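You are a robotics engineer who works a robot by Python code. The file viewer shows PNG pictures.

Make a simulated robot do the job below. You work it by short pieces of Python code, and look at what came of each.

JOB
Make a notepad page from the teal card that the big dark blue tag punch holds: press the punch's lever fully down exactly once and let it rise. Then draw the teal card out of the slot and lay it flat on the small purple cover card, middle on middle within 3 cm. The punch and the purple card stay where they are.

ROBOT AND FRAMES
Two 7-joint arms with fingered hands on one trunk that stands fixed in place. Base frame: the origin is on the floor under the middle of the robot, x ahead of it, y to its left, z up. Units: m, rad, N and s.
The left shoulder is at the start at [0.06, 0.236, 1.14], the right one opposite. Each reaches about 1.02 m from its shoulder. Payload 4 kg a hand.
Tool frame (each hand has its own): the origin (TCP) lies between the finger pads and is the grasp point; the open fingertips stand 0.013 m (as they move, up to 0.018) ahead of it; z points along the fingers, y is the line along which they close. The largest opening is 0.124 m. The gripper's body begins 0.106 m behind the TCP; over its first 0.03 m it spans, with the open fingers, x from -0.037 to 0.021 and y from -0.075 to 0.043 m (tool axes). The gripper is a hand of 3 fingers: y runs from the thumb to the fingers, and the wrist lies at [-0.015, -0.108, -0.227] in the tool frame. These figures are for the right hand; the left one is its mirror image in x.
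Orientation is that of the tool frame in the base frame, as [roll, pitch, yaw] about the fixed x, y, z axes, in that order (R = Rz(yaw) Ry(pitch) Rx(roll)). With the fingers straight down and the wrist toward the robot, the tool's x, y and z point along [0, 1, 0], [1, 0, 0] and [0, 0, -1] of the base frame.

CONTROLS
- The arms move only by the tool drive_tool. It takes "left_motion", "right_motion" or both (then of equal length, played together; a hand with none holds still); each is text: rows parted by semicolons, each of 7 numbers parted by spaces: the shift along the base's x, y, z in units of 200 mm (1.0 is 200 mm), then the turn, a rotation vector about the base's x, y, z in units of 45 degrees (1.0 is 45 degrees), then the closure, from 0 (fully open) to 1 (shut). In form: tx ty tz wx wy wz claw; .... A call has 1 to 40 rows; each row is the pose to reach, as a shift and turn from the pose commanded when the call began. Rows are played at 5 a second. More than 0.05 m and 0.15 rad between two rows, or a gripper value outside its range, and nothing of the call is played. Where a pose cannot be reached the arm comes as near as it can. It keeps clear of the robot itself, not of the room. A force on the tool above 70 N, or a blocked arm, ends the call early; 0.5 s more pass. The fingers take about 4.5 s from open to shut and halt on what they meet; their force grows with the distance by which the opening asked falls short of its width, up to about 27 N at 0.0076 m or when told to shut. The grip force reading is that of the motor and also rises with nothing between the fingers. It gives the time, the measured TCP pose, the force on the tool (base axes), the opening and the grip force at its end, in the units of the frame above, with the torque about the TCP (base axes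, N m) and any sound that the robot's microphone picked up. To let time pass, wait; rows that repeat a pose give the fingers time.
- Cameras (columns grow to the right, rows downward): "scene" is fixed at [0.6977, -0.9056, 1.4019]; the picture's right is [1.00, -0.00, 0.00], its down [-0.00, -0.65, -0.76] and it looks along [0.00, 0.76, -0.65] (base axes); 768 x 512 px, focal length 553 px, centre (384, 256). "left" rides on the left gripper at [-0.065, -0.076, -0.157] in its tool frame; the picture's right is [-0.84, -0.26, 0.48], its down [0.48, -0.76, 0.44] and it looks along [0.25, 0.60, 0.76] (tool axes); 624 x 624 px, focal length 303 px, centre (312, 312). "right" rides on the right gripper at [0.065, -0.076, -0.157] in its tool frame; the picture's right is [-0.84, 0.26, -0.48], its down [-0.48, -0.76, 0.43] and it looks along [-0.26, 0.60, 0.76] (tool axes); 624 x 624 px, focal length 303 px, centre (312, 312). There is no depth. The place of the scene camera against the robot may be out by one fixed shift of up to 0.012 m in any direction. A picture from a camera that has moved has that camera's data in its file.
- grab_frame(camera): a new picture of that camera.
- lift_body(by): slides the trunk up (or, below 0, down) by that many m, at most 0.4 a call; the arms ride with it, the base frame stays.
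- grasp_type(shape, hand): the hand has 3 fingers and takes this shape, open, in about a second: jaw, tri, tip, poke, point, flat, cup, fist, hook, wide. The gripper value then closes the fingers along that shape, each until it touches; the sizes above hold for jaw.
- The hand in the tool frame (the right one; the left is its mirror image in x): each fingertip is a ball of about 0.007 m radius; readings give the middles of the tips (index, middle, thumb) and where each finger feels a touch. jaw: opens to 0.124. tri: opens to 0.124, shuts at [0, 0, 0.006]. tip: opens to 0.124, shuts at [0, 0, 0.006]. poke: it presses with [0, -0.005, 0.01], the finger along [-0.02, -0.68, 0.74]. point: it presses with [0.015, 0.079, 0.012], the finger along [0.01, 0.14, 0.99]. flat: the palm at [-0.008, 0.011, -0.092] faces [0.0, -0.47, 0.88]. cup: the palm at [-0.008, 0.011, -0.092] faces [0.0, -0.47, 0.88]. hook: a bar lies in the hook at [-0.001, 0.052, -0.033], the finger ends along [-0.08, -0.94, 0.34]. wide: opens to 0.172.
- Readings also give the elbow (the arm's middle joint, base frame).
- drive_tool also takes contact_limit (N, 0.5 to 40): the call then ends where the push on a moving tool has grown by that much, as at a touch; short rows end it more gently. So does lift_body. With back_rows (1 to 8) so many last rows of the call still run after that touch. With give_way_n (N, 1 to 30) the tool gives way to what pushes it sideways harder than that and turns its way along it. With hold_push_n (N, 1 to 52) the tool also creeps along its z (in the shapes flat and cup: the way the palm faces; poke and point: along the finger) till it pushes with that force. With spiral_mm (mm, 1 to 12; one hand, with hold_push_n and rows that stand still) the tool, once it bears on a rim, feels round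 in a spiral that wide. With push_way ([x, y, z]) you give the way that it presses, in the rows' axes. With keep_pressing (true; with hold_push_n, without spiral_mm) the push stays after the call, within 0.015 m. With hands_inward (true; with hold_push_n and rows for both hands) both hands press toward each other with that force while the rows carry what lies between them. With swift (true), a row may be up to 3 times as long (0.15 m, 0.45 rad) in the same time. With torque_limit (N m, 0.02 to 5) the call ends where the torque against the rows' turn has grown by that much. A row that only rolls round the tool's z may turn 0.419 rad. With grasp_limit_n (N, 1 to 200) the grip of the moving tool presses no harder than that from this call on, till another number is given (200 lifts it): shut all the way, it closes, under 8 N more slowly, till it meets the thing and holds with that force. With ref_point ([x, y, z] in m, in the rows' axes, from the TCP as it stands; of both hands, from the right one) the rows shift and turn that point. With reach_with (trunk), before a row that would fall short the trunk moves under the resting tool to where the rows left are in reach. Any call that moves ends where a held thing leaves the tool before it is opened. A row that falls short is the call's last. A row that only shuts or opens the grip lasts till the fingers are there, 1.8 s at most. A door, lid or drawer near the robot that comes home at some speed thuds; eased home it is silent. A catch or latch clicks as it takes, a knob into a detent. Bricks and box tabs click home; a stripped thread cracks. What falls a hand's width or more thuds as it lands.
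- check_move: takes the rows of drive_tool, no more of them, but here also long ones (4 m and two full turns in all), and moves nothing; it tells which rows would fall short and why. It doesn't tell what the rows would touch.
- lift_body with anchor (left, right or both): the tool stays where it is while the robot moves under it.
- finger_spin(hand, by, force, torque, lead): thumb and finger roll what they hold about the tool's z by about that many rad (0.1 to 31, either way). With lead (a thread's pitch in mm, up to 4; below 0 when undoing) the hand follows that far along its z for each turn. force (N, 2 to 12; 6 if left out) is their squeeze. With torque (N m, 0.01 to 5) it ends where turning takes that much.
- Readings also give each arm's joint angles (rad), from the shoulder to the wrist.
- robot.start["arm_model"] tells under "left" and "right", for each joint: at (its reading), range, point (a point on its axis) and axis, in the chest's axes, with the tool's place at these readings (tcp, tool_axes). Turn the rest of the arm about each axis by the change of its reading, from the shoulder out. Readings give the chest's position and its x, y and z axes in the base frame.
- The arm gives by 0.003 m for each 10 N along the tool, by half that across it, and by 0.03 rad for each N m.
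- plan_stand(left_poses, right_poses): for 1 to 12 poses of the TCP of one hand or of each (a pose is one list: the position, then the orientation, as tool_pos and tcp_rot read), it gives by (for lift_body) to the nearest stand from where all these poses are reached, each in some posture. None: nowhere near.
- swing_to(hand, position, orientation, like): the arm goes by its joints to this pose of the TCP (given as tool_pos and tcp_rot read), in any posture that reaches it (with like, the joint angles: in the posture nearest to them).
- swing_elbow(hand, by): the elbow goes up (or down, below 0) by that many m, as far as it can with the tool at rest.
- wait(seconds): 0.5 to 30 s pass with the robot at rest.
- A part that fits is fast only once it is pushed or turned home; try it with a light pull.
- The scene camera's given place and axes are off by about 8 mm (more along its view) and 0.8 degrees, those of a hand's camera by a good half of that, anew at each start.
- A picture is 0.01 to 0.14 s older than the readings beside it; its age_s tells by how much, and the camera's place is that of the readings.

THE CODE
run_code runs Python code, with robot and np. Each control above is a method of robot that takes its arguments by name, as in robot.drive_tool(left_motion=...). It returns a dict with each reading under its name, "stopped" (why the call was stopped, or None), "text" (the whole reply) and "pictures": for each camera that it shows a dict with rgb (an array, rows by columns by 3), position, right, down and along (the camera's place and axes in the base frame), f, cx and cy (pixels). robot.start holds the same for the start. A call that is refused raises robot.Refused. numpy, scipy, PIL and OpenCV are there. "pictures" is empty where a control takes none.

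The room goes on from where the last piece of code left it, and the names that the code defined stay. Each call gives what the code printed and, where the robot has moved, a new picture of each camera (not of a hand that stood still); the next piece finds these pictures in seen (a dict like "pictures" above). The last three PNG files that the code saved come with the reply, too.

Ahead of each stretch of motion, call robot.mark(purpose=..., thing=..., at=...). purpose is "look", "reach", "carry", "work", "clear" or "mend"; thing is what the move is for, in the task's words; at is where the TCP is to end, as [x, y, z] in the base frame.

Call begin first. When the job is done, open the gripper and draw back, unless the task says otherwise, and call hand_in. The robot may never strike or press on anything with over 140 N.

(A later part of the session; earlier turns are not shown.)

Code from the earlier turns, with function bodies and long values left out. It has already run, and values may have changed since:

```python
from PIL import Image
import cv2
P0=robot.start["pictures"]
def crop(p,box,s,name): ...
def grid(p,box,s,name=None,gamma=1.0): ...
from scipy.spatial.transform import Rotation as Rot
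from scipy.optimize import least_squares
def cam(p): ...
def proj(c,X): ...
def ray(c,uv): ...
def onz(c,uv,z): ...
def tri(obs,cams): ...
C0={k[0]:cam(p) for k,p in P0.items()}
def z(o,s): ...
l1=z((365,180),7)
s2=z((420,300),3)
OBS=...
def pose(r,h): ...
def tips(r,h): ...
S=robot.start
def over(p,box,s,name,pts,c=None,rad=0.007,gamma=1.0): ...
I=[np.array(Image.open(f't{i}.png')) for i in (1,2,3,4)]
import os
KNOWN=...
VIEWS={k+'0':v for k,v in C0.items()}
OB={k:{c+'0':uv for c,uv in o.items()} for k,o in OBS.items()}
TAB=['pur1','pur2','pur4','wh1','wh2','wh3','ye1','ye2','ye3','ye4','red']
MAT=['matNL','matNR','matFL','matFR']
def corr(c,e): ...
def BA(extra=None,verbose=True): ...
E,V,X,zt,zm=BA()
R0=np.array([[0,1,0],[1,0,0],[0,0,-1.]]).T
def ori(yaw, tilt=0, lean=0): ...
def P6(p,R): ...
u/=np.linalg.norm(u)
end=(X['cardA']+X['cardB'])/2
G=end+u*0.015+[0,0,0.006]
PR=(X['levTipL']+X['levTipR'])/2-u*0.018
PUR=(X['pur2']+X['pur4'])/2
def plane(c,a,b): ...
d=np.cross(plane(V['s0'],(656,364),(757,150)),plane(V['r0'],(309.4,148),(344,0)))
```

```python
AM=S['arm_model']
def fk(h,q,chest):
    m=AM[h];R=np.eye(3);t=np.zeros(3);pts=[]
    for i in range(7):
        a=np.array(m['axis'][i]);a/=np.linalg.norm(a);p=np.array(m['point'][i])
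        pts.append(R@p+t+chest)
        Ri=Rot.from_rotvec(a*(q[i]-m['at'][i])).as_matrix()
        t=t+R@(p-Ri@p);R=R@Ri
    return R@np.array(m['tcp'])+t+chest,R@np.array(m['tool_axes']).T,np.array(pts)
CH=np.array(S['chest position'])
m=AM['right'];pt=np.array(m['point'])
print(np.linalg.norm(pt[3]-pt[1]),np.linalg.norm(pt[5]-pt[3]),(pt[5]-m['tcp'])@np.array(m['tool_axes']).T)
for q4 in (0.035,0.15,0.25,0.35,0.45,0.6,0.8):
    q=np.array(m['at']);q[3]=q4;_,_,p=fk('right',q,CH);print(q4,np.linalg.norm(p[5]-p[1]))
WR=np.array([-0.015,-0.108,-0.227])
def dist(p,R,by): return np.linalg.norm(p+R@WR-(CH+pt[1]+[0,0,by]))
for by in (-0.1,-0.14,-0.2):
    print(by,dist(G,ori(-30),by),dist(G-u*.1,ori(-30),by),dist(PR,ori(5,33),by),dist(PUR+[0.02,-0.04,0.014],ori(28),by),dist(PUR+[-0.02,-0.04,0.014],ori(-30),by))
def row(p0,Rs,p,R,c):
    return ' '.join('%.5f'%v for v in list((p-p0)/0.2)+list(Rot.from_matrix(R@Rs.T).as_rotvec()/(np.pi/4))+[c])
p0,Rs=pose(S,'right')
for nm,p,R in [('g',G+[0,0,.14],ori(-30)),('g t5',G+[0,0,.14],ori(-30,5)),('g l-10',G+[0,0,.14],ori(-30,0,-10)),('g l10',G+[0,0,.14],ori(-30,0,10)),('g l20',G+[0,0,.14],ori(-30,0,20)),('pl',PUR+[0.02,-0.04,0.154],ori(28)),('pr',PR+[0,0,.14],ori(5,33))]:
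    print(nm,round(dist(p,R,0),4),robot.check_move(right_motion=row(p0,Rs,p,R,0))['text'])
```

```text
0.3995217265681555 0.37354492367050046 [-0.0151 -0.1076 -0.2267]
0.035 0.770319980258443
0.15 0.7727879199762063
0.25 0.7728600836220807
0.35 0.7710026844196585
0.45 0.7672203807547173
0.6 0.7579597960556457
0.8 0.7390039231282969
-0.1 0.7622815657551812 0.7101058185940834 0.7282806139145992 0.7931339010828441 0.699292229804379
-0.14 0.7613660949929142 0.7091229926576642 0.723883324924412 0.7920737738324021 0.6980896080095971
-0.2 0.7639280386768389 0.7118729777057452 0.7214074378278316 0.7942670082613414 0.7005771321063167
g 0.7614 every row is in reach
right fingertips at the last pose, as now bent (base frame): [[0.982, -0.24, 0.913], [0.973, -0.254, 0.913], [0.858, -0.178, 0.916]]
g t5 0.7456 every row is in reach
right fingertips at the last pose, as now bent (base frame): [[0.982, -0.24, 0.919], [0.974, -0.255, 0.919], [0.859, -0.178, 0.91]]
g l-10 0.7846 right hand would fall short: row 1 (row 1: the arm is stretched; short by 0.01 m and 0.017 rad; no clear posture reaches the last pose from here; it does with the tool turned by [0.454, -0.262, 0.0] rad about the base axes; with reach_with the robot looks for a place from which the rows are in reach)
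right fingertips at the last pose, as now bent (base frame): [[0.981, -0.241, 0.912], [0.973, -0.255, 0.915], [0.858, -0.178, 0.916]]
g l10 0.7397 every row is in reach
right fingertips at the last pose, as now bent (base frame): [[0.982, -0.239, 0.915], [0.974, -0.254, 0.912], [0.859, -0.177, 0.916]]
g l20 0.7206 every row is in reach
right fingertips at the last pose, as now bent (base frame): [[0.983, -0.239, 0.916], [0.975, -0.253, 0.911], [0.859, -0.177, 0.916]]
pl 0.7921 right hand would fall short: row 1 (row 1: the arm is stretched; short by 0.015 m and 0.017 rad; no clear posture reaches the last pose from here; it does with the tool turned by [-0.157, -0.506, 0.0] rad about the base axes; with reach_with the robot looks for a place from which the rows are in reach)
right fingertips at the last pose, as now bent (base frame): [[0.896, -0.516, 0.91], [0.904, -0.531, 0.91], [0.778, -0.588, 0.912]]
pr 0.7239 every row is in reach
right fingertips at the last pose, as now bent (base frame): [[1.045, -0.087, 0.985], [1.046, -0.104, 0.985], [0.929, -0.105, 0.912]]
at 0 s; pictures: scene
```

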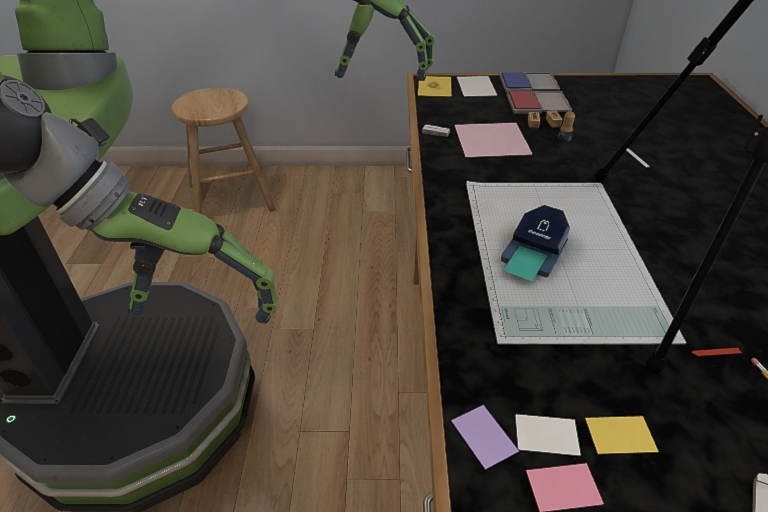

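```python
def show(r,h='right'):
    print('t',r['t'],'stopped',r['stopped'],{k[len(h)+1:]:v for k,v in r.items() if k.startswith(h+'_')})
robot.mark(purpose="reach",thing="the tag punch's lever",at=[float(v) for v in PR+[0,0,0.03]])
r=robot.lift_body(by=-0.14);print(r['text'])
r=robot.grasp_type(shape="poke",hand="right");print(r['text'])
```

```text
t: 2.4
left_tool_pos: [0.6825, 0.0084, 0.8861]
left_tcp_rot: [-3.141, -0.002, 1.572]
left_force: [0.4, 0.1, -0.5]
left_torque: [0.01, -0.01, 0.0]
left_width: 0.1236
left_grasp_force: 0.0
left_shape: jaw
left_fingertips: [[-0.0081, 0.0691, 0.0049], [0.0089, 0.0689, 0.0049], [-0.0003, -0.0687, 0.0021]]
left_joint angles: [-0.696, 0.726, -0.363, 1.7, -0.876, 0.408, 1.117]
left_elbow: [0.2902, 0.1656, 1.3142]
right_tool_pos: [0.4885, -0.4877, 0.8256]
right_tcp_rot: [-3.139, -0.002, 1.571]
right_force: [0.1, -0.2, -0.1]
right_torque: [-0.01, 0.03, 0.01]
right_width: 0.1239
right_grasp_force: 0.2
right_shape: jaw
right_fingertips: [[0.0082, 0.0688, 0.0056], [-0.0098, 0.0695, 0.0051], [-0.0002, -0.0686, 0.0017]]
right_joint angles: [0.972, 0.197, 0.38, 2.201, 0.887, 0.075, -1.607]
right_elbow: [0.1348, -0.4459, 1.3295]
trunk travel left (down, up): [-0.363, 0.227]
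chest position: [0.0029, -0.0014, 0.9991]
chest axes: [[1.0, 0.0, -0.0018], [0.0, 1.0, 0.0013], [0.0018, -0.0013, 1.0]]
t: 4.0
left_tool_pos: [0.6824, 0.0085, 0.8859]
left_tcp_rot: [-3.141, -0.002, 1.572]
left_force: [-0.2, -0.1, -0.2]
left_torque: [0.01, 0.02, 0.01]
left_width: 0.1236
left_grasp_force: 0.1
left_shape: jaw
left_fingertips: [[-0.0081, 0.0691, 0.0049], [0.0089, 0.0689, 0.0049], [-0.0003, -0.0687, 0.0021]]
left_joint angles: [-0.696, 0.726, -0.363, 1.702, -0.876, 0.408, 1.117]
left_elbow: [0.2924, 0.1621, 1.3154]
right_tool_pos: [0.4885, -0.4877, 0.8254]
right_tcp_rot: [-3.139, -0.002, 1.571]
right_force: [0.0, 0.2, 0.0]
right_torque: [0.01, -0.01, -0.03]
right_width: 0.0001
right_grasp_force: 0.1
right_shape: poke
right_fingertips: [[0.0004, 0.0051, 0.0069], [-0.009, -0.0081, -0.0552], [0.0105, 0.0123, -0.0447]]
right_joint angles: [0.976, 0.197, 0.382, 2.201, 0.887, 0.075, -1.607]
right_elbow: [0.1377, -0.4492, 1.3304]
trunk travel left (down, up): [-0.363, 0.227]
chest position: [0.0029, -0.0013, 0.9991]
chest axes: [[1.0, 0.0, -0.0018], [0.0, 1.0, 0.0012], [0.0018, -0.0012, 1.0]]
at 4 s; pictures: scene, right, left
```

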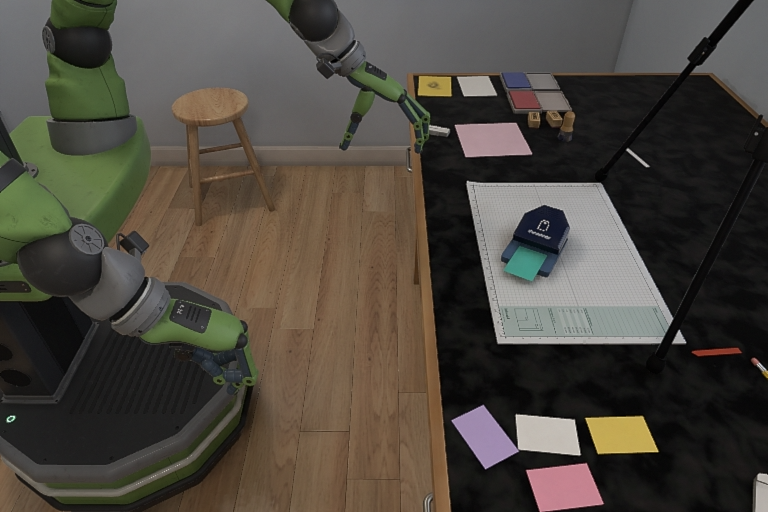

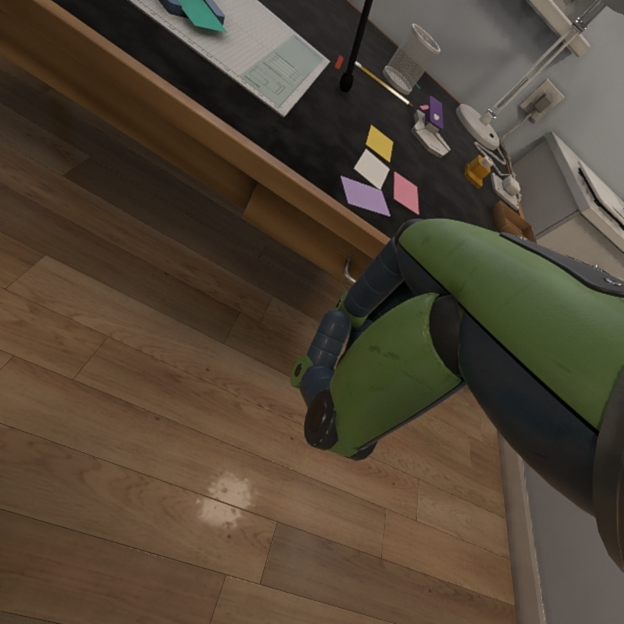

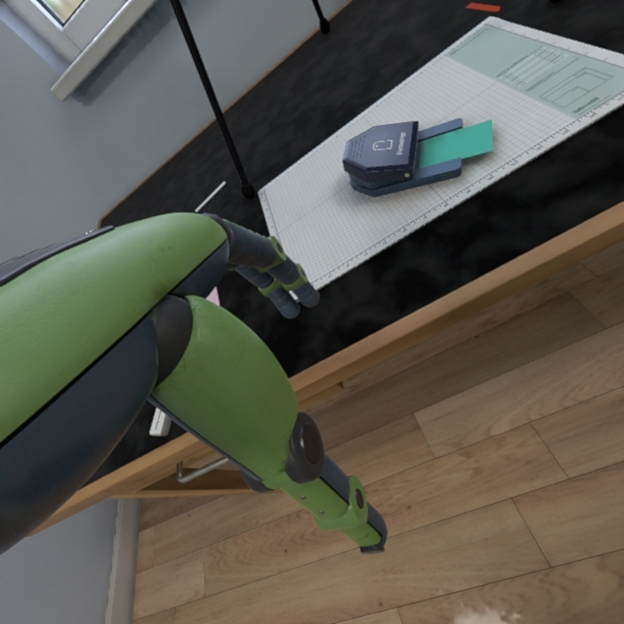

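```python
P1=dict(seen);r1_=r
grid(P1['left'],(335,105,505,205),7,'a.png',gamma=0.7)
grid(P1['right'],(140,0,440,230),4,'b.png')
over(P1['scene'],(130,290,280,410),7,'c.png',tips(r,'right'),c=V['s0'],gamma=0.7)
g=robot.grab_frame(camera='right');print(g['text'])
```

```text
taken
at 4 s; pictures: a.png, b.png, c.png
```

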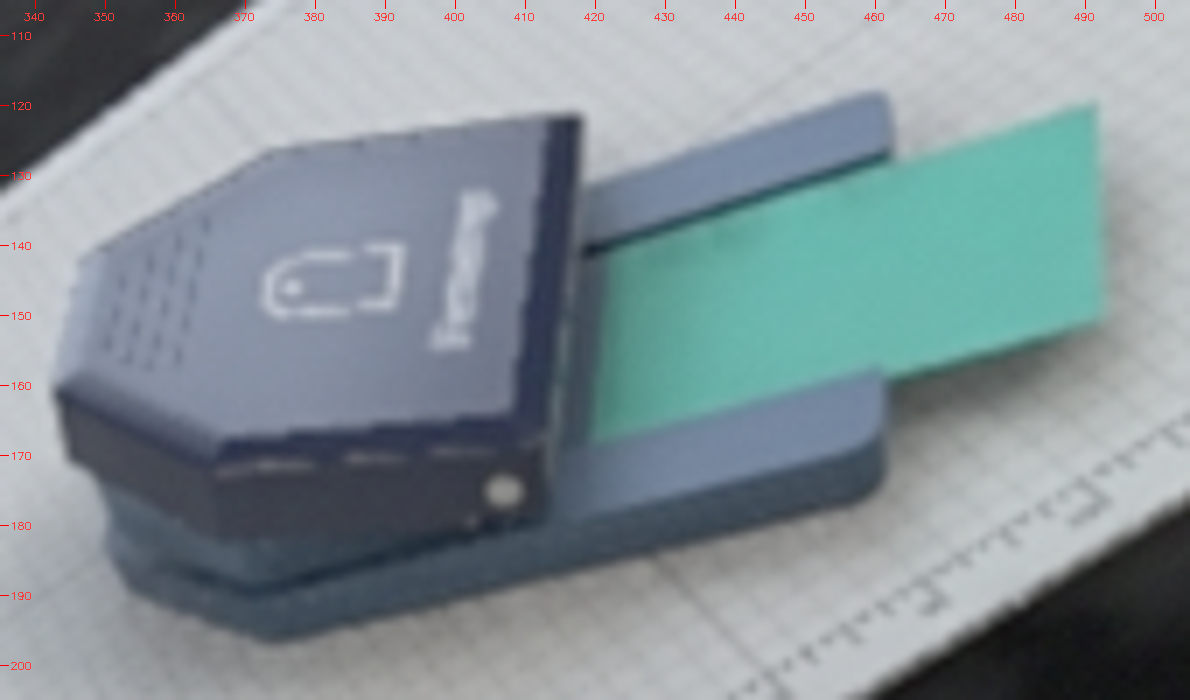

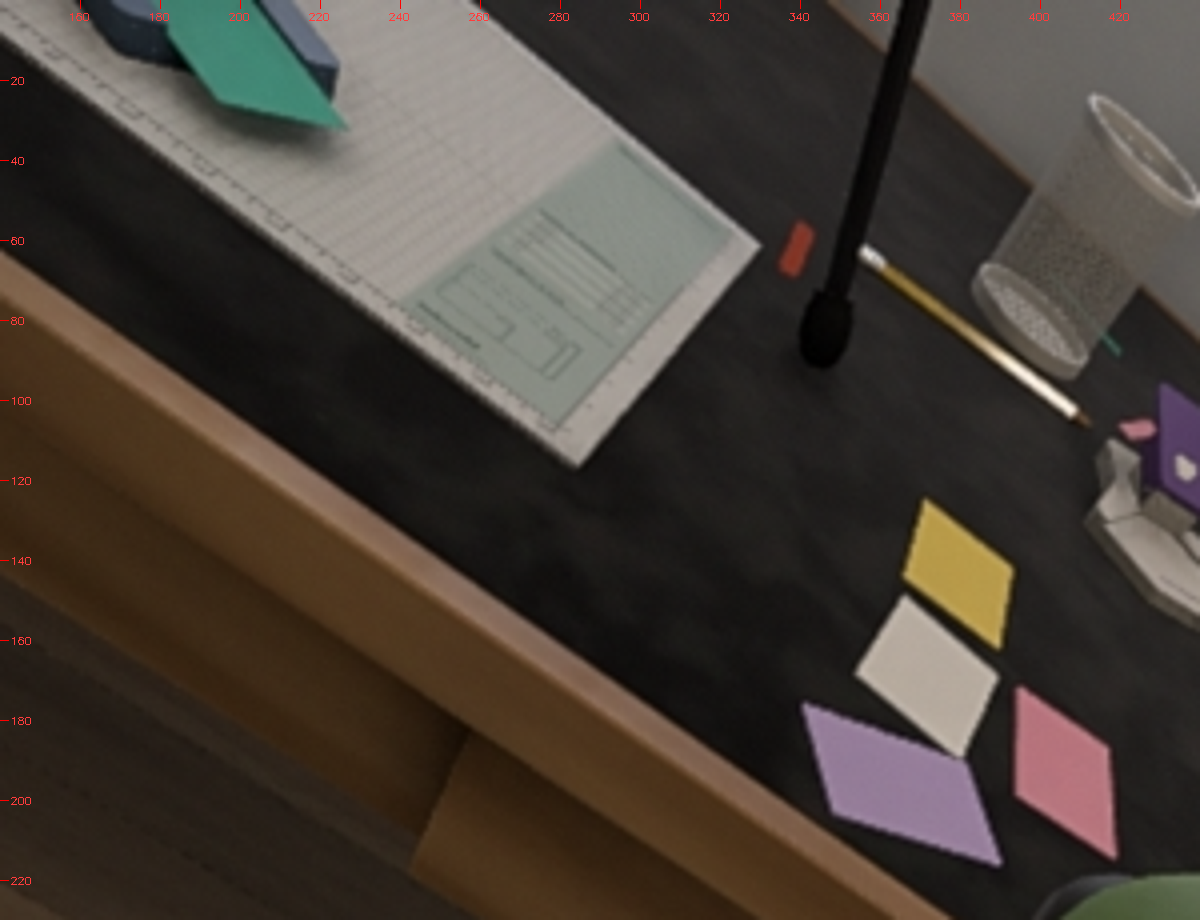

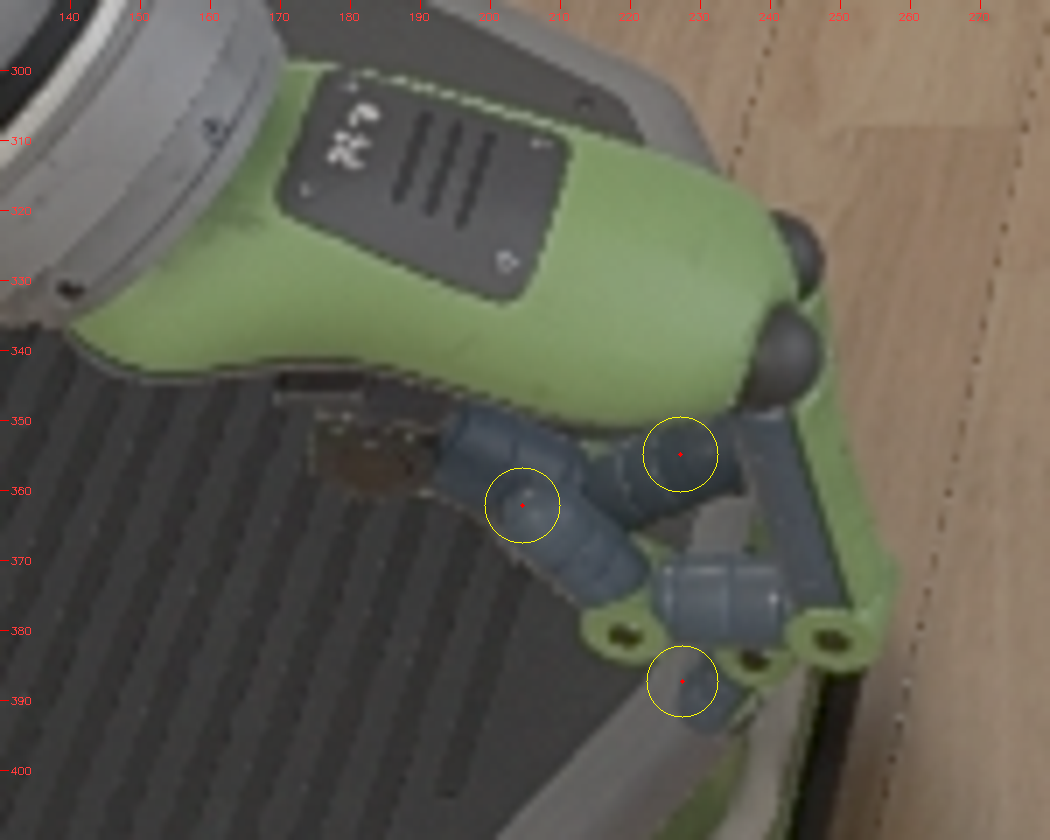

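```python
VIEWS['l1']=cam(P1['left']);VIEWS['r1']=cam(P1['right'])
l3=z((335,105),7);r3=z((140,0),4)
for n,uv in dict(cardA=l3(1109,317),cardB=l3(1096,99),cardC=l3(610,252),hole=l3(293,287),text=l3(466,270),pin=l3(504,491),levTipL=l3(53,387),levTipR=l3(81,258),levHR=l3(584,114),levHL=l3(550,438),railLin=l3(885,367),railRin=l3(892,148)).items(): OB[n]['l1']=uv
for n,uv in dict(cardA=r3(219,103),cardB=r3(348,130),matNL=r3(579,468),matNR=r3(763,244),pur1=r3(802,701),pur2=r3(833,814),pur4=r3(965,759),wh1=r3(854,673),wh2=r3(904,594),wh3=r3(1000,677),ye1=r3(903,576),ye2=r3(925,497),ye3=r3(1015,569),ye4=r3(1001,650),red=r3(797,249)).items(): OB[n]['r1']=uv
OB['pur3']=dict(s0=s2(196,509),r1=r3(1003,866));TAB.append('pur3')
OB['dots']=dict(l1=l3(160,300),r0=(110+300/8,15+168/8),l0=l1(178,292))
E,V,X,zt,zm=BA()
u=np.array([0.5,0.866,0]);w=np.array([0.866,-0.5,0])
def onplane(c,uv,P,n): d=ray(c,uv);return c['C']+d*((P-c['C'])@n)/(d@n)
for nm,uv in dict(skirtF=(222,540),skirtTop=(217,470),top=(220,437),topH=(510,415),baseTop=(255,592),baseBot=(272,645),baseBotN=(865,500),baseTopN=(865,442),skirtH=(540,520)).items():
    Q=onplane(V['l1'],l3(*uv),X['pin'],w);print(nm,round((Q-X['pin'])@u,4),round(Q[2],4))
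for n in('dots','hole','text','levTipL','levTipR','cardA','cardB','cardC','railLin','railRin'): print(n,round((X[n]-X['pin'])@u,4),round((X[n]-X['pin'])@w,4),round(X[n][2],4))
```

```text
37.55414428910577 {'s': array([ 0.0005, -0.0002, -0.004 ,  0.0013,  0.0101,  0.0054]), 'l': array([-0.0035, -0.0002,  0.0104, -0.0047,  0.0108, -0.0043]), 'r': array([ 0.0024, -0.0011,  0.0003,  0.0009, -0.0007,  0.0087])} 0.7582988156361171 0.7599519736895912
cardA [ 0.8941 -0.2129  0.7677] {'s0': [-0.0, 0.9], 'l0': [0.0, 0.1], 'r0': [0.4, 0.3], 'l1': [-0.1, -0.1], 'r1': [-0.3, -0.5]}
cardB [ 0.9384 -0.2387  0.7678] {'s0': [0.1, -0.1], 'l0': [-0.3, 0.2], 'r0': [0.2, 0.2], 'l1': [0.3, -0.0], 'r1': [-0.1, -0.2]}
cardC [ 0.9766 -0.1726  0.7692] {'s0': [-0.0, -0.0], 'l0': [-0.4, 0.0], 'l1': [0.3, -0.0]}
cardD [ 0.9324 -0.1495  0.7707] {'s0': [-0.0, 0.0], 'r0': [-0.0, -0.0]}
matNL [ 0.8625 -0.3662  0.7595] {'s0': [-0.2, -0.1], 'r0': [0.7, -0.1], 'r1': [-0.0, -0.2]}
matNR [ 1.1464 -0.3643  0.7603] {'s0': [0.1, 0.2], 'r0': [-0.1, 0.1], 'l0': [-0.0, -0.1], 'r1': [-0.5, 0.0]}
matFL [0.8619 0.0725 0.76  ] {'s0': [-0.1, 0.2], 'l0': [-0.1, -0.0]}
matFR [1.1433 0.0722 0.7599] {'s0': [0.1, -0.3], 'l0': [0.2, 0.1]}
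pur1 [ 0.8286 -0.4716  0.7582] {'s0': [0.0, -0.2], 'r0': [0.3, 0.1], 'r1': [-0.1, 0.0]}
pur2 [ 0.7824 -0.4964  0.7581] {'s0': [-0.1, -0.0], 'r0': [0.4, 0.2], 'r1': [-0.1, -0.3]}
pur4 [ 0.8654 -0.5402  0.7585] {'s0': [0.4, -0.4], 'r0': [-0.2, 0.5], 'r1': [0.1, 0.5]}
wh1 [ 0.8695 -0.4859  0.7579] {'s0': [-0.1, -0.1], 'r0': [0.3, 0.1], 'r1': [0.0, -0.4]}
wh2 [ 0.9467 -0.4936  0.7583] {'s0': [0.1, -0.2], 'r0': [0.2, 0.6], 'r1': [-0.2, -0.0]}
wh3 [ 0.9414 -0.5459  0.7587] {'s0': [0.1, 0.2], 'r0': [-0.1, 0.6], 'r1': [-0.3, -0.3]}
ye1 [ 0.961  -0.4909  0.758 ] {'s0': [-0.1, -0.1], 'r0': [0.5, -0.1], 'r1': [0.0, -0.1]}
ye2 [ 1.0393 -0.4871  0.7582] {'s0': [-0.1, -0.3], 'r0': [-0.1, 0.3], 'l0': [-0.1, -1.1], 'r1': [-0.3, 0.1]}
ye3 [ 1.041  -0.5408  0.7587] {'s0': [0.1, 0.2], 'r0': [-0.2, 0.2], 'r1': [-0.3, -0.2]}
ye4 [ 0.9632 -0.5438  0.7583] {'s0': [-0.1, 0.2], 'r0': [0.2, -0.1], 'r1': [-0.3, -0.1]}
red [ 1.1852 -0.3781  0.7581] {'s0': [-0.5, -0.2], 'r0': [0.5, 0.3], 'l0': [-0.3, -0.6], 'r1': [0.3, -0.5]}
eraser [ 1.2291 -0.3987  0.7628] {'s0': [-0.1, 0.1], 'r0': [-0.3, 0.3], 'l0': [-0.3, -0.4]}
levTipL [ 0.9843 -0.0763  0.8078] {'s0': [-0.0, 0.2], 'l0': [-0.4, -0.3], 'r0': [0.1, -0.4], 'l1': [0.6, 0.4]}
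levTipR [ 1.0151 -0.0934  0.8077] {'s0': [0.1, 0.2], 'l0': [-0.1, -0.5], 'r0': [-0.3, -0.3], 'l1': [0.4, 0.3]}
levHL [ 0.9215 -0.1374  0.7862] {'s0': [0.2, -0.1], 'l0': [0.4, 1.7], 'r0': [1.2, -0.7], 'l1': [-0.1, 0.1]}
levHR [ 0.9916 -0.1789  0.7864] {'s0': [-0.2, -0.4], 'l0': [-0.2, 0.2], 'r0': [0.3, 0.5], 'l1': [-0.1, -0.2]}
hole [ 0.9789 -0.1201  0.7997] {'s0': [0.3, 0.3], 'r0': [-0.3, -0.5], 'l1': [0.4, 0.1]}
text [ 0.9645 -0.1444  0.7924] {'s0': [-0.1, 0.2], 'l0': [-0.0, 0.1], 'r0': [0.1, -0.1], 'l1': [-0.1, -0.1]}
pin [ 0.9249 -0.1293  0.7794] {'l0': [-0.3, 0.4], 'r0': [0.3, -0.2], 'l1': [0.3, -0.0]}
railLin [ 0.909  -0.1861  0.7707] {'l0': [-0.5, -0.3], 'r0': [-0.3, 0.2], 's0': [-0.3, 0.3], 'l1': [0.1, -0.2]}
railRin [ 0.9544 -0.2132  0.7711] {'l0': [-0.2, 0.9], 'r0': [0.2, 0.1], 's0': [-0.1, 0.1], 'l1': [-0.0, -0.5]}
pur3 [ 0.8188 -0.5655  0.7586] {'s0': [0.1, -0.0], 'r1': [-0.2, 0.3]}
dots [ 0.9889 -0.0996  0.8071] {'l1': [0.1, 0.2], 'r0': [0.1, -0.2], 'l0': [-0.0, -0.1]}
s0 [-0.9232 -1.5793]
s0 [-1.1833 -0.5214]
s0 [ 1.7214 -0.314 ]
s0 [-0.6983  0.59  ]
l0 [ 1.0616 -1.2085]
l0 [ 0.4345 -0.5826]
l0 [-1.5596  0.087 ]
r0 [-1.9036  2.67  ]
r0 [-0.8573  2.51  ]
r0 [ 1.6662 -2.9325]
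skirtF 0.0486 0.7858
skirtTop 0.0441 0.8002
top 0.0412 0.8064
topH -0.0043 0.7938
baseTop 0.0472 0.7727
baseBot 0.0486 0.7596
baseBotN -0.0527 0.758
baseTopN -0.054 0.7695
skirtH -0.0038 0.7715
dots 0.0577 0.0405 0.8071
hole 0.0349 0.0421 0.7997
text 0.0066 0.0419 0.7924
levTipL 0.0755 0.0249 0.8078
levTipR 0.0761 0.0601 0.8077
cardA -0.0879 0.0151 0.7677
cardB -0.088 0.0664 0.7678
cardC -0.0117 0.0664 0.7692
railLin -0.0571 0.0147 0.7707
railRin -0.058 0.0675 0.7711
at 4 s; pictures: none, as the robot has not moved
```

```python
from scipy.interpolate import CubicSpline
def ease(s): return (1-np.cos(np.pi*s))/2
def bez(P,s):
    P=[np.array(p,float) for p in P]
    while len(P)>1: P=[a+(b-a)*s for a,b in zip(P[:-1],P[1:])]
    return P[0]
def path(p0,Rs,ctrl,R1,n,c0,c1):
    rv=Rot.from_matrix(R1@Rs.T).as_rotvec();rows=[]
    for i in range(1,n+1):
        s=ease(i/n)
        rows.append(row(p0,Rs,bez([p0]+ctrl,s),Rot.from_rotvec(rv*s).as_matrix()@Rs,c0+(c1-c0)*min(1,i/(0.8*n))))
    return '; '.join(rows)
L=lambda a:[float(v) for v in a]
ez=np.array([0,0,1.])
HINGE=X['pin']+w*0.0415
BALL0=HINGE+u*0.0583;BALL0[2]=0.813
RP=ori(20,33);tipo=np.array([0.0004,0.0051,0.0069])
T=BALL0+ez*0.02-RP@tipo
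p0,Rs=pose(r,'right')
rows=path(p0,Rs,[p0+(T-p0)*0.4+ez*0.05,T+[-0.08,-0.06,0.05],T],RP,24,0,0)
ck=robot.check_move(right_motion=rows)['text'];print(ck)
if 'every row is in reach' in ck:
    robot.mark(purpose="reach",thing="the tag punch's lever",at=L(T))
    r=robot.drive_tool(right_motion=rows);show(r);print(T,tips(r,'right')[0],BALL0,r['chest position'])
```

```text
every row is in reach
right fingertips at the last pose, as now bent (base frame): [[0.99, -0.098, 0.833], [0.951, -0.122, 0.878], [0.965, -0.096, 0.881]]
t 10.0 stopped None {'tool_pos': [0.9814, -0.101, 0.8367], 'tcp_rot': [2.568, -0.001, 1.917], 'force': [0.7, 0.6, -0.7], 'torque': [0.03, 0.0, 0.01], 'width': 0.0001, 'grasp_force': 0.1, 'shape': 'poke', 'fingertips': [[0.0001, -0.0003, 0.0048], [-0.0094, -0.0083, -0.0578], [0.0065, 0.0061, -0.0487]], 'joint angles': [0.164, 1.248, 0.524, 0.904, 0.74, -0.084, -1.628], 'elbow': [0.4433, -0.3093, 1.0719]}
[ 0.9826 -0.1026  0.836 ] [ 0.9836 -0.1001  0.8325] [ 0.99   -0.0995  0.813 ] [0.003, -0.0008, 0.9993]
at 10 s; pictures: scene, right
```

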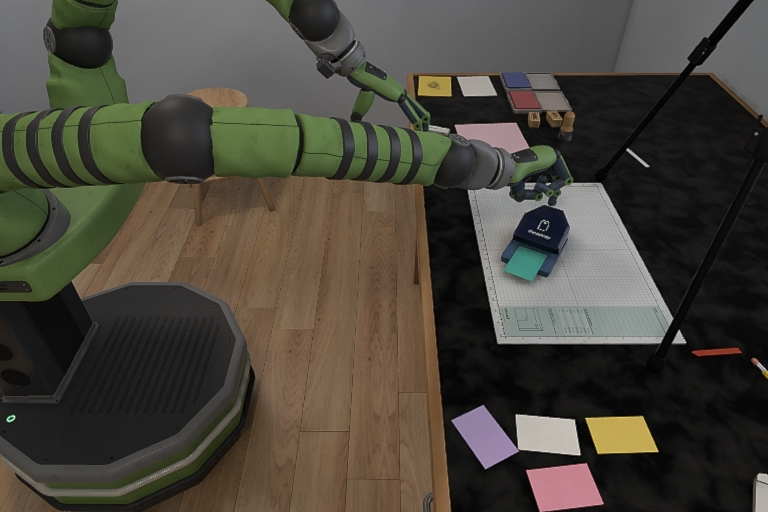

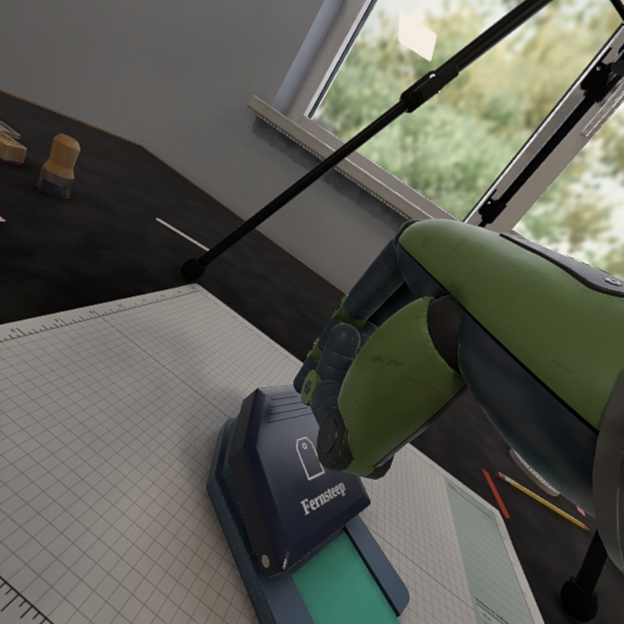

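```python
P2=dict(seen);r2_=r
P2['left']=robot.grab_frame(camera='left')['pictures']['left']
def cc(p,k): return corr(cam(p),E[k])
pts=[tips(r,'right')[0],BALL0,X['pin'],X['hole'],X['text'],X['levTipL'],X['railRin'],X['cardC'],X['matFR']]
over(P2['right'],(180,270,430,624),4,'a.png',pts,c=cc(P2['right'],'r'),rad=0,gamma=0.6)
over(P2['left'],(300,60,505,205),6,'b.png',pts[:2],c=cc(P2['left'],'l'),gamma=0.7)
over(P2['scene'],(480,140,600,290),7,'c.png',pts[:2],c=V['s0'],gamma=0.7)
```

```text
at 10 s; pictures: a.png, b.png, c.png
```

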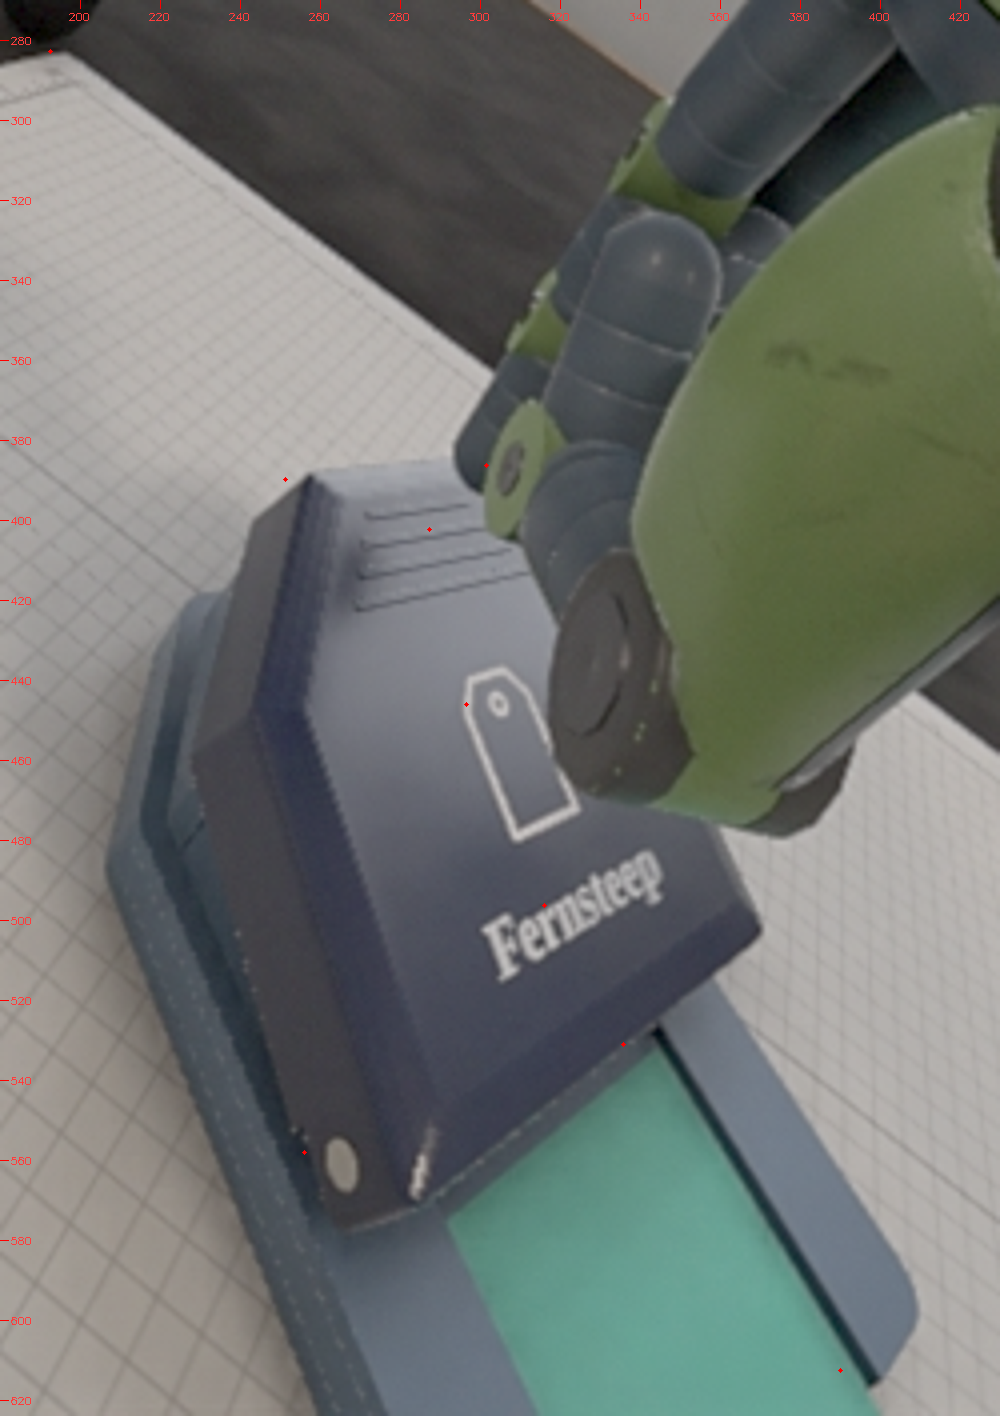

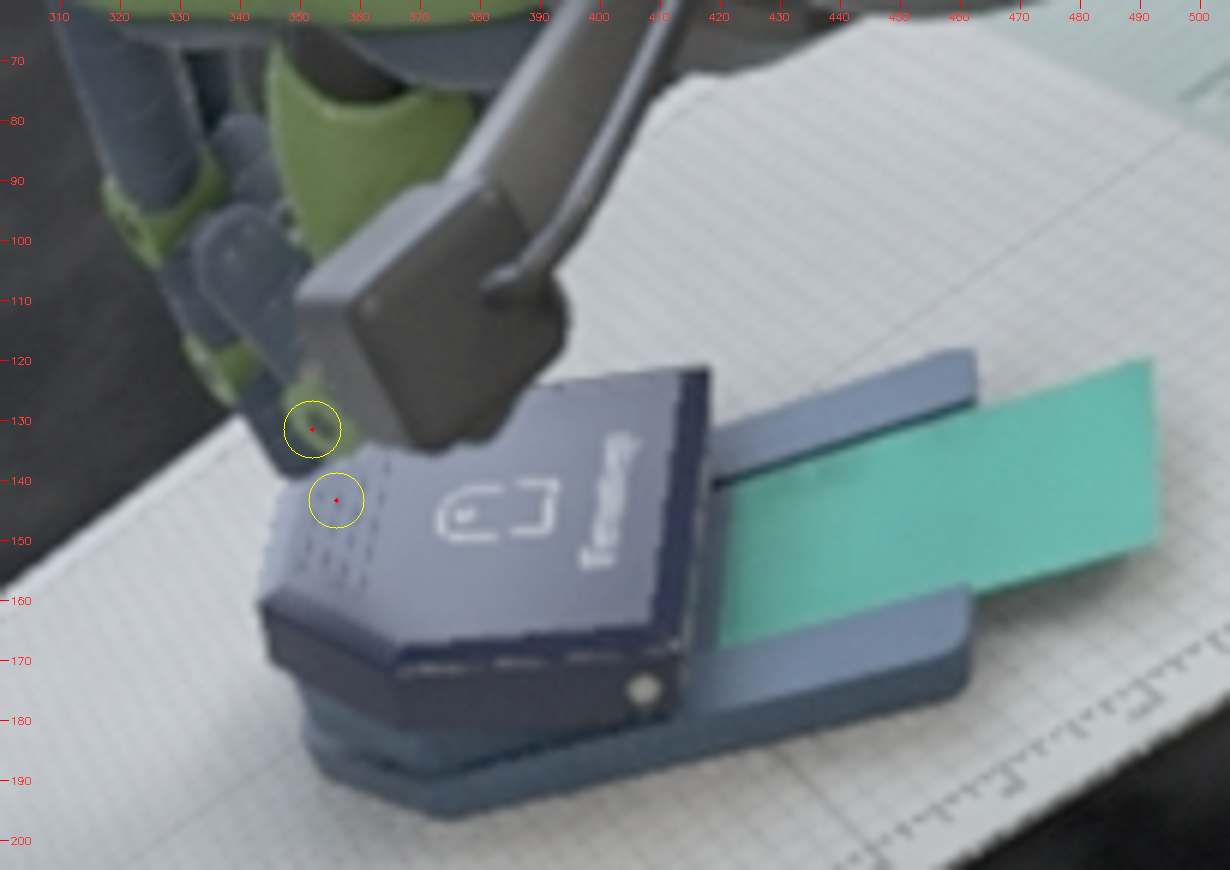

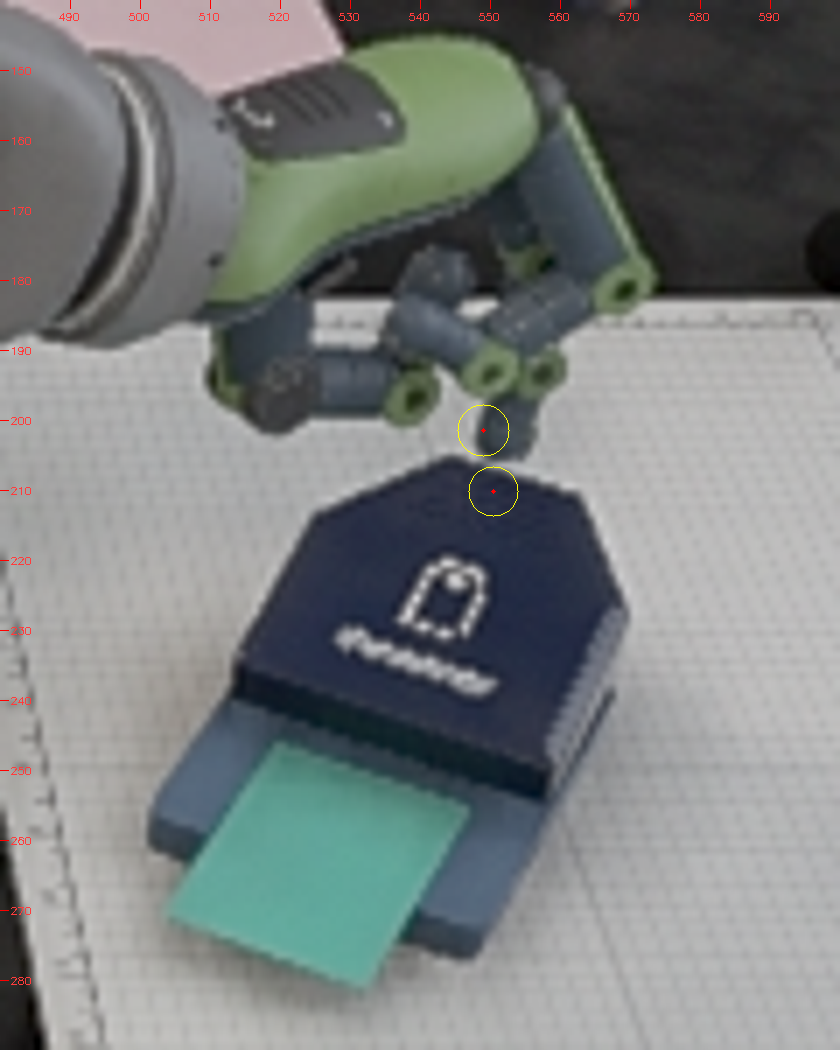

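```python
VIEWS['r2']=cam(P2['right']);r4=z((180,270),4)
for n,uv in dict(hole=r4(498,704),text=r4(574,915),pin=r4(342,1165),levTipL=r4(308,473),levHR=r4(763,930),levHL=r4(415,1198),cardC=r4(655,1046),matFR=r4(70,52)).items(): OB[n]['r2']=uv
OB['tip2']=dict(s0=(480+507/7,140+432/7),l1=(300+300/6,60+447/6),r2=r4(489,458))
tp=tips(r,'right')[0]
KNOWN+=[(v,tp,uv) for v,uv in OB['tip2'].items()]
E,V,X,zt,zm=BA()
print(tp,X['tip2'])
for n in('tip2','dots','hole','text','levTipL','levTipR','cardA','cardB','cardC','railLin','railRin'): print(n,round((X[n]-X['pin'])@u,4),round((X[n]-X['pin'])@w,4),round(X[n][2],4))
```

```text
52.14908568863821 {'s': array([-0.0033,  0.0035, -0.0011, -0.0032,  0.0069,  0.002 ]), 'l': array([-0.0038, -0.0007,  0.0086, -0.0082,  0.0075, -0.0105]), 'r': array([ 0.0011, -0.0011, -0.0018,  0.0041, -0.0032,  0.0035])} 0.7600413620717582 0.7625375330355126
cardA [ 0.8919 -0.2153  0.7697] {'s0': [-0.1, 0.9], 'l0': [-0.0, 0.1], 'r0': [0.4, 0.5], 'l1': [-0.1, -0.1], 'r1': [-0.2, -0.6]}
cardB [ 0.9359 -0.2412  0.7698] {'s0': [0.1, -0.1], 'l0': [-0.3, 0.3], 'r0': [0.2, 0.4], 'l1': [0.2, -0.0], 'r1': [0.0, -0.3]}
cardC [ 0.9742 -0.1758  0.7716] {'s0': [-0.0, -0.0], 'l0': [-0.3, -0.1], 'l1': [0.4, -0.3], 'r2': [-0.2, 0.0]}
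cardD [ 0.9305 -0.1522  0.7729] {'s0': [0.0, -0.0], 'r0': [0.0, 0.0]}
matNL [ 0.8598 -0.3676  0.7614] {'s0': [-0.3, -0.2], 'r0': [0.7, 0.0], 'r1': [0.1, -0.3]}
matNR [ 1.1415 -0.3678  0.7628] {'s0': [0.1, 0.2], 'r0': [-0.0, 0.2], 'l0': [0.1, 0.1], 'r1': [-0.3, -0.2]}
matFL [0.8616 0.07   0.7626] {'s0': [-0.1, 0.2], 'l0': [-0.1, -0.0]}
matFR [1.1425 0.0671 0.7628] {'s0': [0.7, -0.2], 'l0': [0.3, -0.1], 'r2': [-0.4, 0.2]}
pur1 [ 0.8256 -0.4725  0.7599] {'s0': [-0.0, -0.2], 'r0': [0.3, 0.2], 'r1': [-0.0, -0.1]}
pur2 [ 0.7796 -0.4969  0.7597] {'s0': [-0.1, -0.0], 'r0': [0.4, 0.2], 'r1': [-0.1, -0.4]}
pur4 [ 0.8618 -0.541   0.7602] {'s0': [0.4, -0.3], 'r0': [-0.3, 0.6], 'r1': [0.1, 0.4]}
wh1 [ 0.8662 -0.487   0.7596] {'s0': [-0.1, -0.1], 'r0': [0.3, 0.2], 'r1': [0.1, -0.5]}
wh2 [ 0.9427 -0.4951  0.7601] {'s0': [0.1, -0.1], 'r0': [0.2, 0.8], 'r1': [-0.1, -0.1]}
wh3 [ 0.9371 -0.5472  0.7604] {'s0': [0.1, 0.2], 'r0': [-0.2, 0.7], 'r1': [-0.3, -0.4]}
ye1 [ 0.957  -0.4924  0.7597] {'s0': [-0.1, -0.1], 'r0': [0.4, 0.1], 'r1': [0.0, -0.1]}
ye2 [ 1.0344 -0.4895  0.7601] {'s0': [-0.2, -0.1], 'r0': [-0.1, 0.6], 'l0': [-0.4, -0.7], 'r1': [-0.2, 0.2]}
ye3 [ 1.0359 -0.5426  0.7606] {'s0': [0.1, 0.3], 'r0': [-0.4, 0.4], 'r1': [-0.3, -0.2]}
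ye4 [ 0.9588 -0.5451  0.7601] {'s0': [-0.1, 0.2], 'r0': [0.1, -0.0], 'r1': [-0.2, -0.2]}
red [ 1.1803 -0.3816  0.76  ] {'s0': [-0.3, 0.0], 'r0': [0.4, 0.5], 'l0': [-0.4, -0.1], 'r1': [0.3, -0.4]}
eraser [ 1.2232 -0.4025  0.7655] {'s0': [-0.0, -0.0], 'r0': [-0.2, 0.3], 'l0': [-0.1, -0.3]}
levTipL [ 0.9835 -0.0786  0.8097] {'s0': [0.3, -0.1], 'l0': [-1.0, -0.2], 'r0': [-0.3, -0.7], 'l1': [-0.1, 0.6], 'r2': [0.4, 0.8]}
levTipR [ 1.0132 -0.0968  0.8098] {'s0': [0.2, 0.1], 'l0': [-0.0, -0.4], 'r0': [-0.4, -0.2], 'l1': [0.4, 0.2]}
levHL [ 0.9197 -0.1399  0.7881] {'s0': [0.1, -0.1], 'l0': [0.4, 1.8], 'r0': [1.1, -0.5], 'l1': [-0.2, 0.2], 'r2': [0.1, -0.0]}
levHR [ 0.989  -0.1822  0.7893] {'s0': [-0.1, -0.7], 'l0': [-0.1, -0.1], 'r0': [0.5, 0.3], 'l1': [0.0, -0.9], 'r2': [-0.6, 0.2]}
hole [ 0.9772 -0.1233  0.8021] {'s0': [0.5, 0.1], 'r0': [-0.1, -0.5], 'l1': [0.4, -0.2], 'r2': [-0.3, 0.1]}
text [ 0.9616 -0.1475  0.7944] {'s0': [-0.6, 0.3], 'l0': [0.4, 0.4], 'r0': [-0.2, 0.2], 'l1': [0.4, 0.2], 'r2': [0.2, -0.7]}
pin [ 0.9217 -0.1322  0.7822] {'l0': [0.3, 0.6], 'r0': [-0.1, -0.1], 'l1': [0.9, -0.1], 'r2': [-0.1, -0.3]}
railLin [ 0.907  -0.1885  0.7728] {'l0': [-0.5, -0.3], 'r0': [-0.3, 0.3], 's0': [-0.4, 0.2], 'l1': [0.0, -0.3]}
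railRin [ 0.952  -0.2159  0.7733] {'l0': [-0.3, 0.9], 'r0': [0.2, 0.2], 's0': [-0.1, 0.0], 'l1': [-0.1, -0.6]}
pur3 [ 0.8153 -0.566   0.7602] {'s0': [0.1, 0.0], 'r1': [-0.1, 0.1]}
dots [ 0.9872 -0.1027  0.8092] {'l1': [0.1, 0.2], 'r0': [0.1, -0.2], 'l0': [0.0, -0.0]}
tip2 [ 0.9884 -0.1     0.8295] {'s0': [-0.5, 1.0], 'l1': [-0.7, 0.6], 'r2': [0.5, -0.1]}
s0 [-1.1943 -1.4233]
s0 [-1.2967 -0.5666]
s0 [1.9201 0.0368]
s0 [0.4615 0.512 ]
l0 [0.5012 0.7608]
l0 [0.0937 1.3864]
l0 [-1.0799 -0.602 ]
r0 [-1.0594  1.7648]
r0 [-0.1758  1.4047]
r0 [ 5.4008 -6.9597]
s0 [-2.9176 -0.3907]
l1 [-0.2493 -0.0452]
r2 [1.187  0.0358]
[ 0.9836 -0.1001  0.8325] [ 0.9884 -0.1     0.8295]
tip2 0.0612 0.0416 0.8295
dots 0.0583 0.042 0.8092
hole 0.0355 0.0435 0.8021
text 0.0067 0.0422 0.7944
levTipL 0.0773 0.0266 0.8097
levTipR 0.0764 0.0615 0.8098
cardA -0.0868 0.0157 0.7697
cardB -0.0873 0.0667 0.7698
cardC -0.0115 0.0672 0.7716
railLin -0.0561 0.0153 0.7728
railRin -0.0573 0.068 0.7733
at 10 s; pictures: none, as the robot has not moved
```

```python
def rel(ds,c):
    cs=c if hasattr(c,'__len__') else [c]*len(ds)
    return '; '.join(' '.join('%.5f'%v for v in list(np.array(d)/0.2)+[0,0,0,k]) for d,k in zip(ds,cs))
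pH,_=pose(r,'right')
ds=[-ez*d+u*a for d,a in [(0.003,0),(0.007,0),(0.011,0),(0.014,0),(0.017,0.0012),(0.020,0.0023),(0.023,0.0032),(0.026,0.0039),(0.029,0.0045),(0.031,0.0048),(0.031,0.0048)]]
robot.mark(purpose="work",thing="the tag punch's lever",at=L(pH+ds[-1]))
r=robot.drive_tool(right_motion=rel(ds,0));show(r);print(pose(r,'right')[0]-pH,tips(r,'right')[0]-tp)
print([l for l in r['text'].split('\n') if not l.startswith(('left_','right_'))])
def look_punch():
    g={k:robot.grab_frame(camera=k)['pictures'][k] for k in('left','right','scene')}
    grid(g['right'],(180,300,460,624),4,'a.png',gamma=0.6);grid(g['left'],(300,60,505,205),6,'b.png',gamma=0.7);grid(g['scene'],(480,160,600,290),7,'c.png',gamma=0.7)
    return g
P3=look_punch()
```

```text
t 12.3 stopped None {'tool_pos': [0.9846, -0.0978, 0.8107], 'tcp_rot': [2.563, 0.002, 1.914], 'force': [-1.5, -1.5, 9.6], 'torque': [0.01, 0.0, 0.01], 'width': 0.0001, 'grasp_force': 0.0, 'shape': 'poke', 'fingertips': [[0.0001, -0.0003, 0.0048], [-0.0094, -0.0083, -0.0578], [0.0065, 0.0061, -0.0487]], 'touch': [[0.0029, 0.0003, 0.0144], None, None], 'joint angles': [0.192, 1.314, 0.597, 0.874, 0.663, -0.103, -1.639], 'elbow': [0.4502, -0.3092, 1.0468]}
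[ 0.0032  0.0032 -0.026 ] [ 0.0032  0.0032 -0.026 ]
['t: 12.3', "right joints allow a turn about the tool's z of: [1.396, -0.524]", 'trunk travel left (down, up): [-0.363, 0.227]', 'chest position: [0.0023, -0.0007, 0.9997]', 'chest axes: [[1.0, -0.0002, -0.0022], [0.0002, 1.0, 0.0006], [0.0022, -0.0006, 1.0]]']
at 12 s; pictures: scene, right, a.png, b.png, c.png
```

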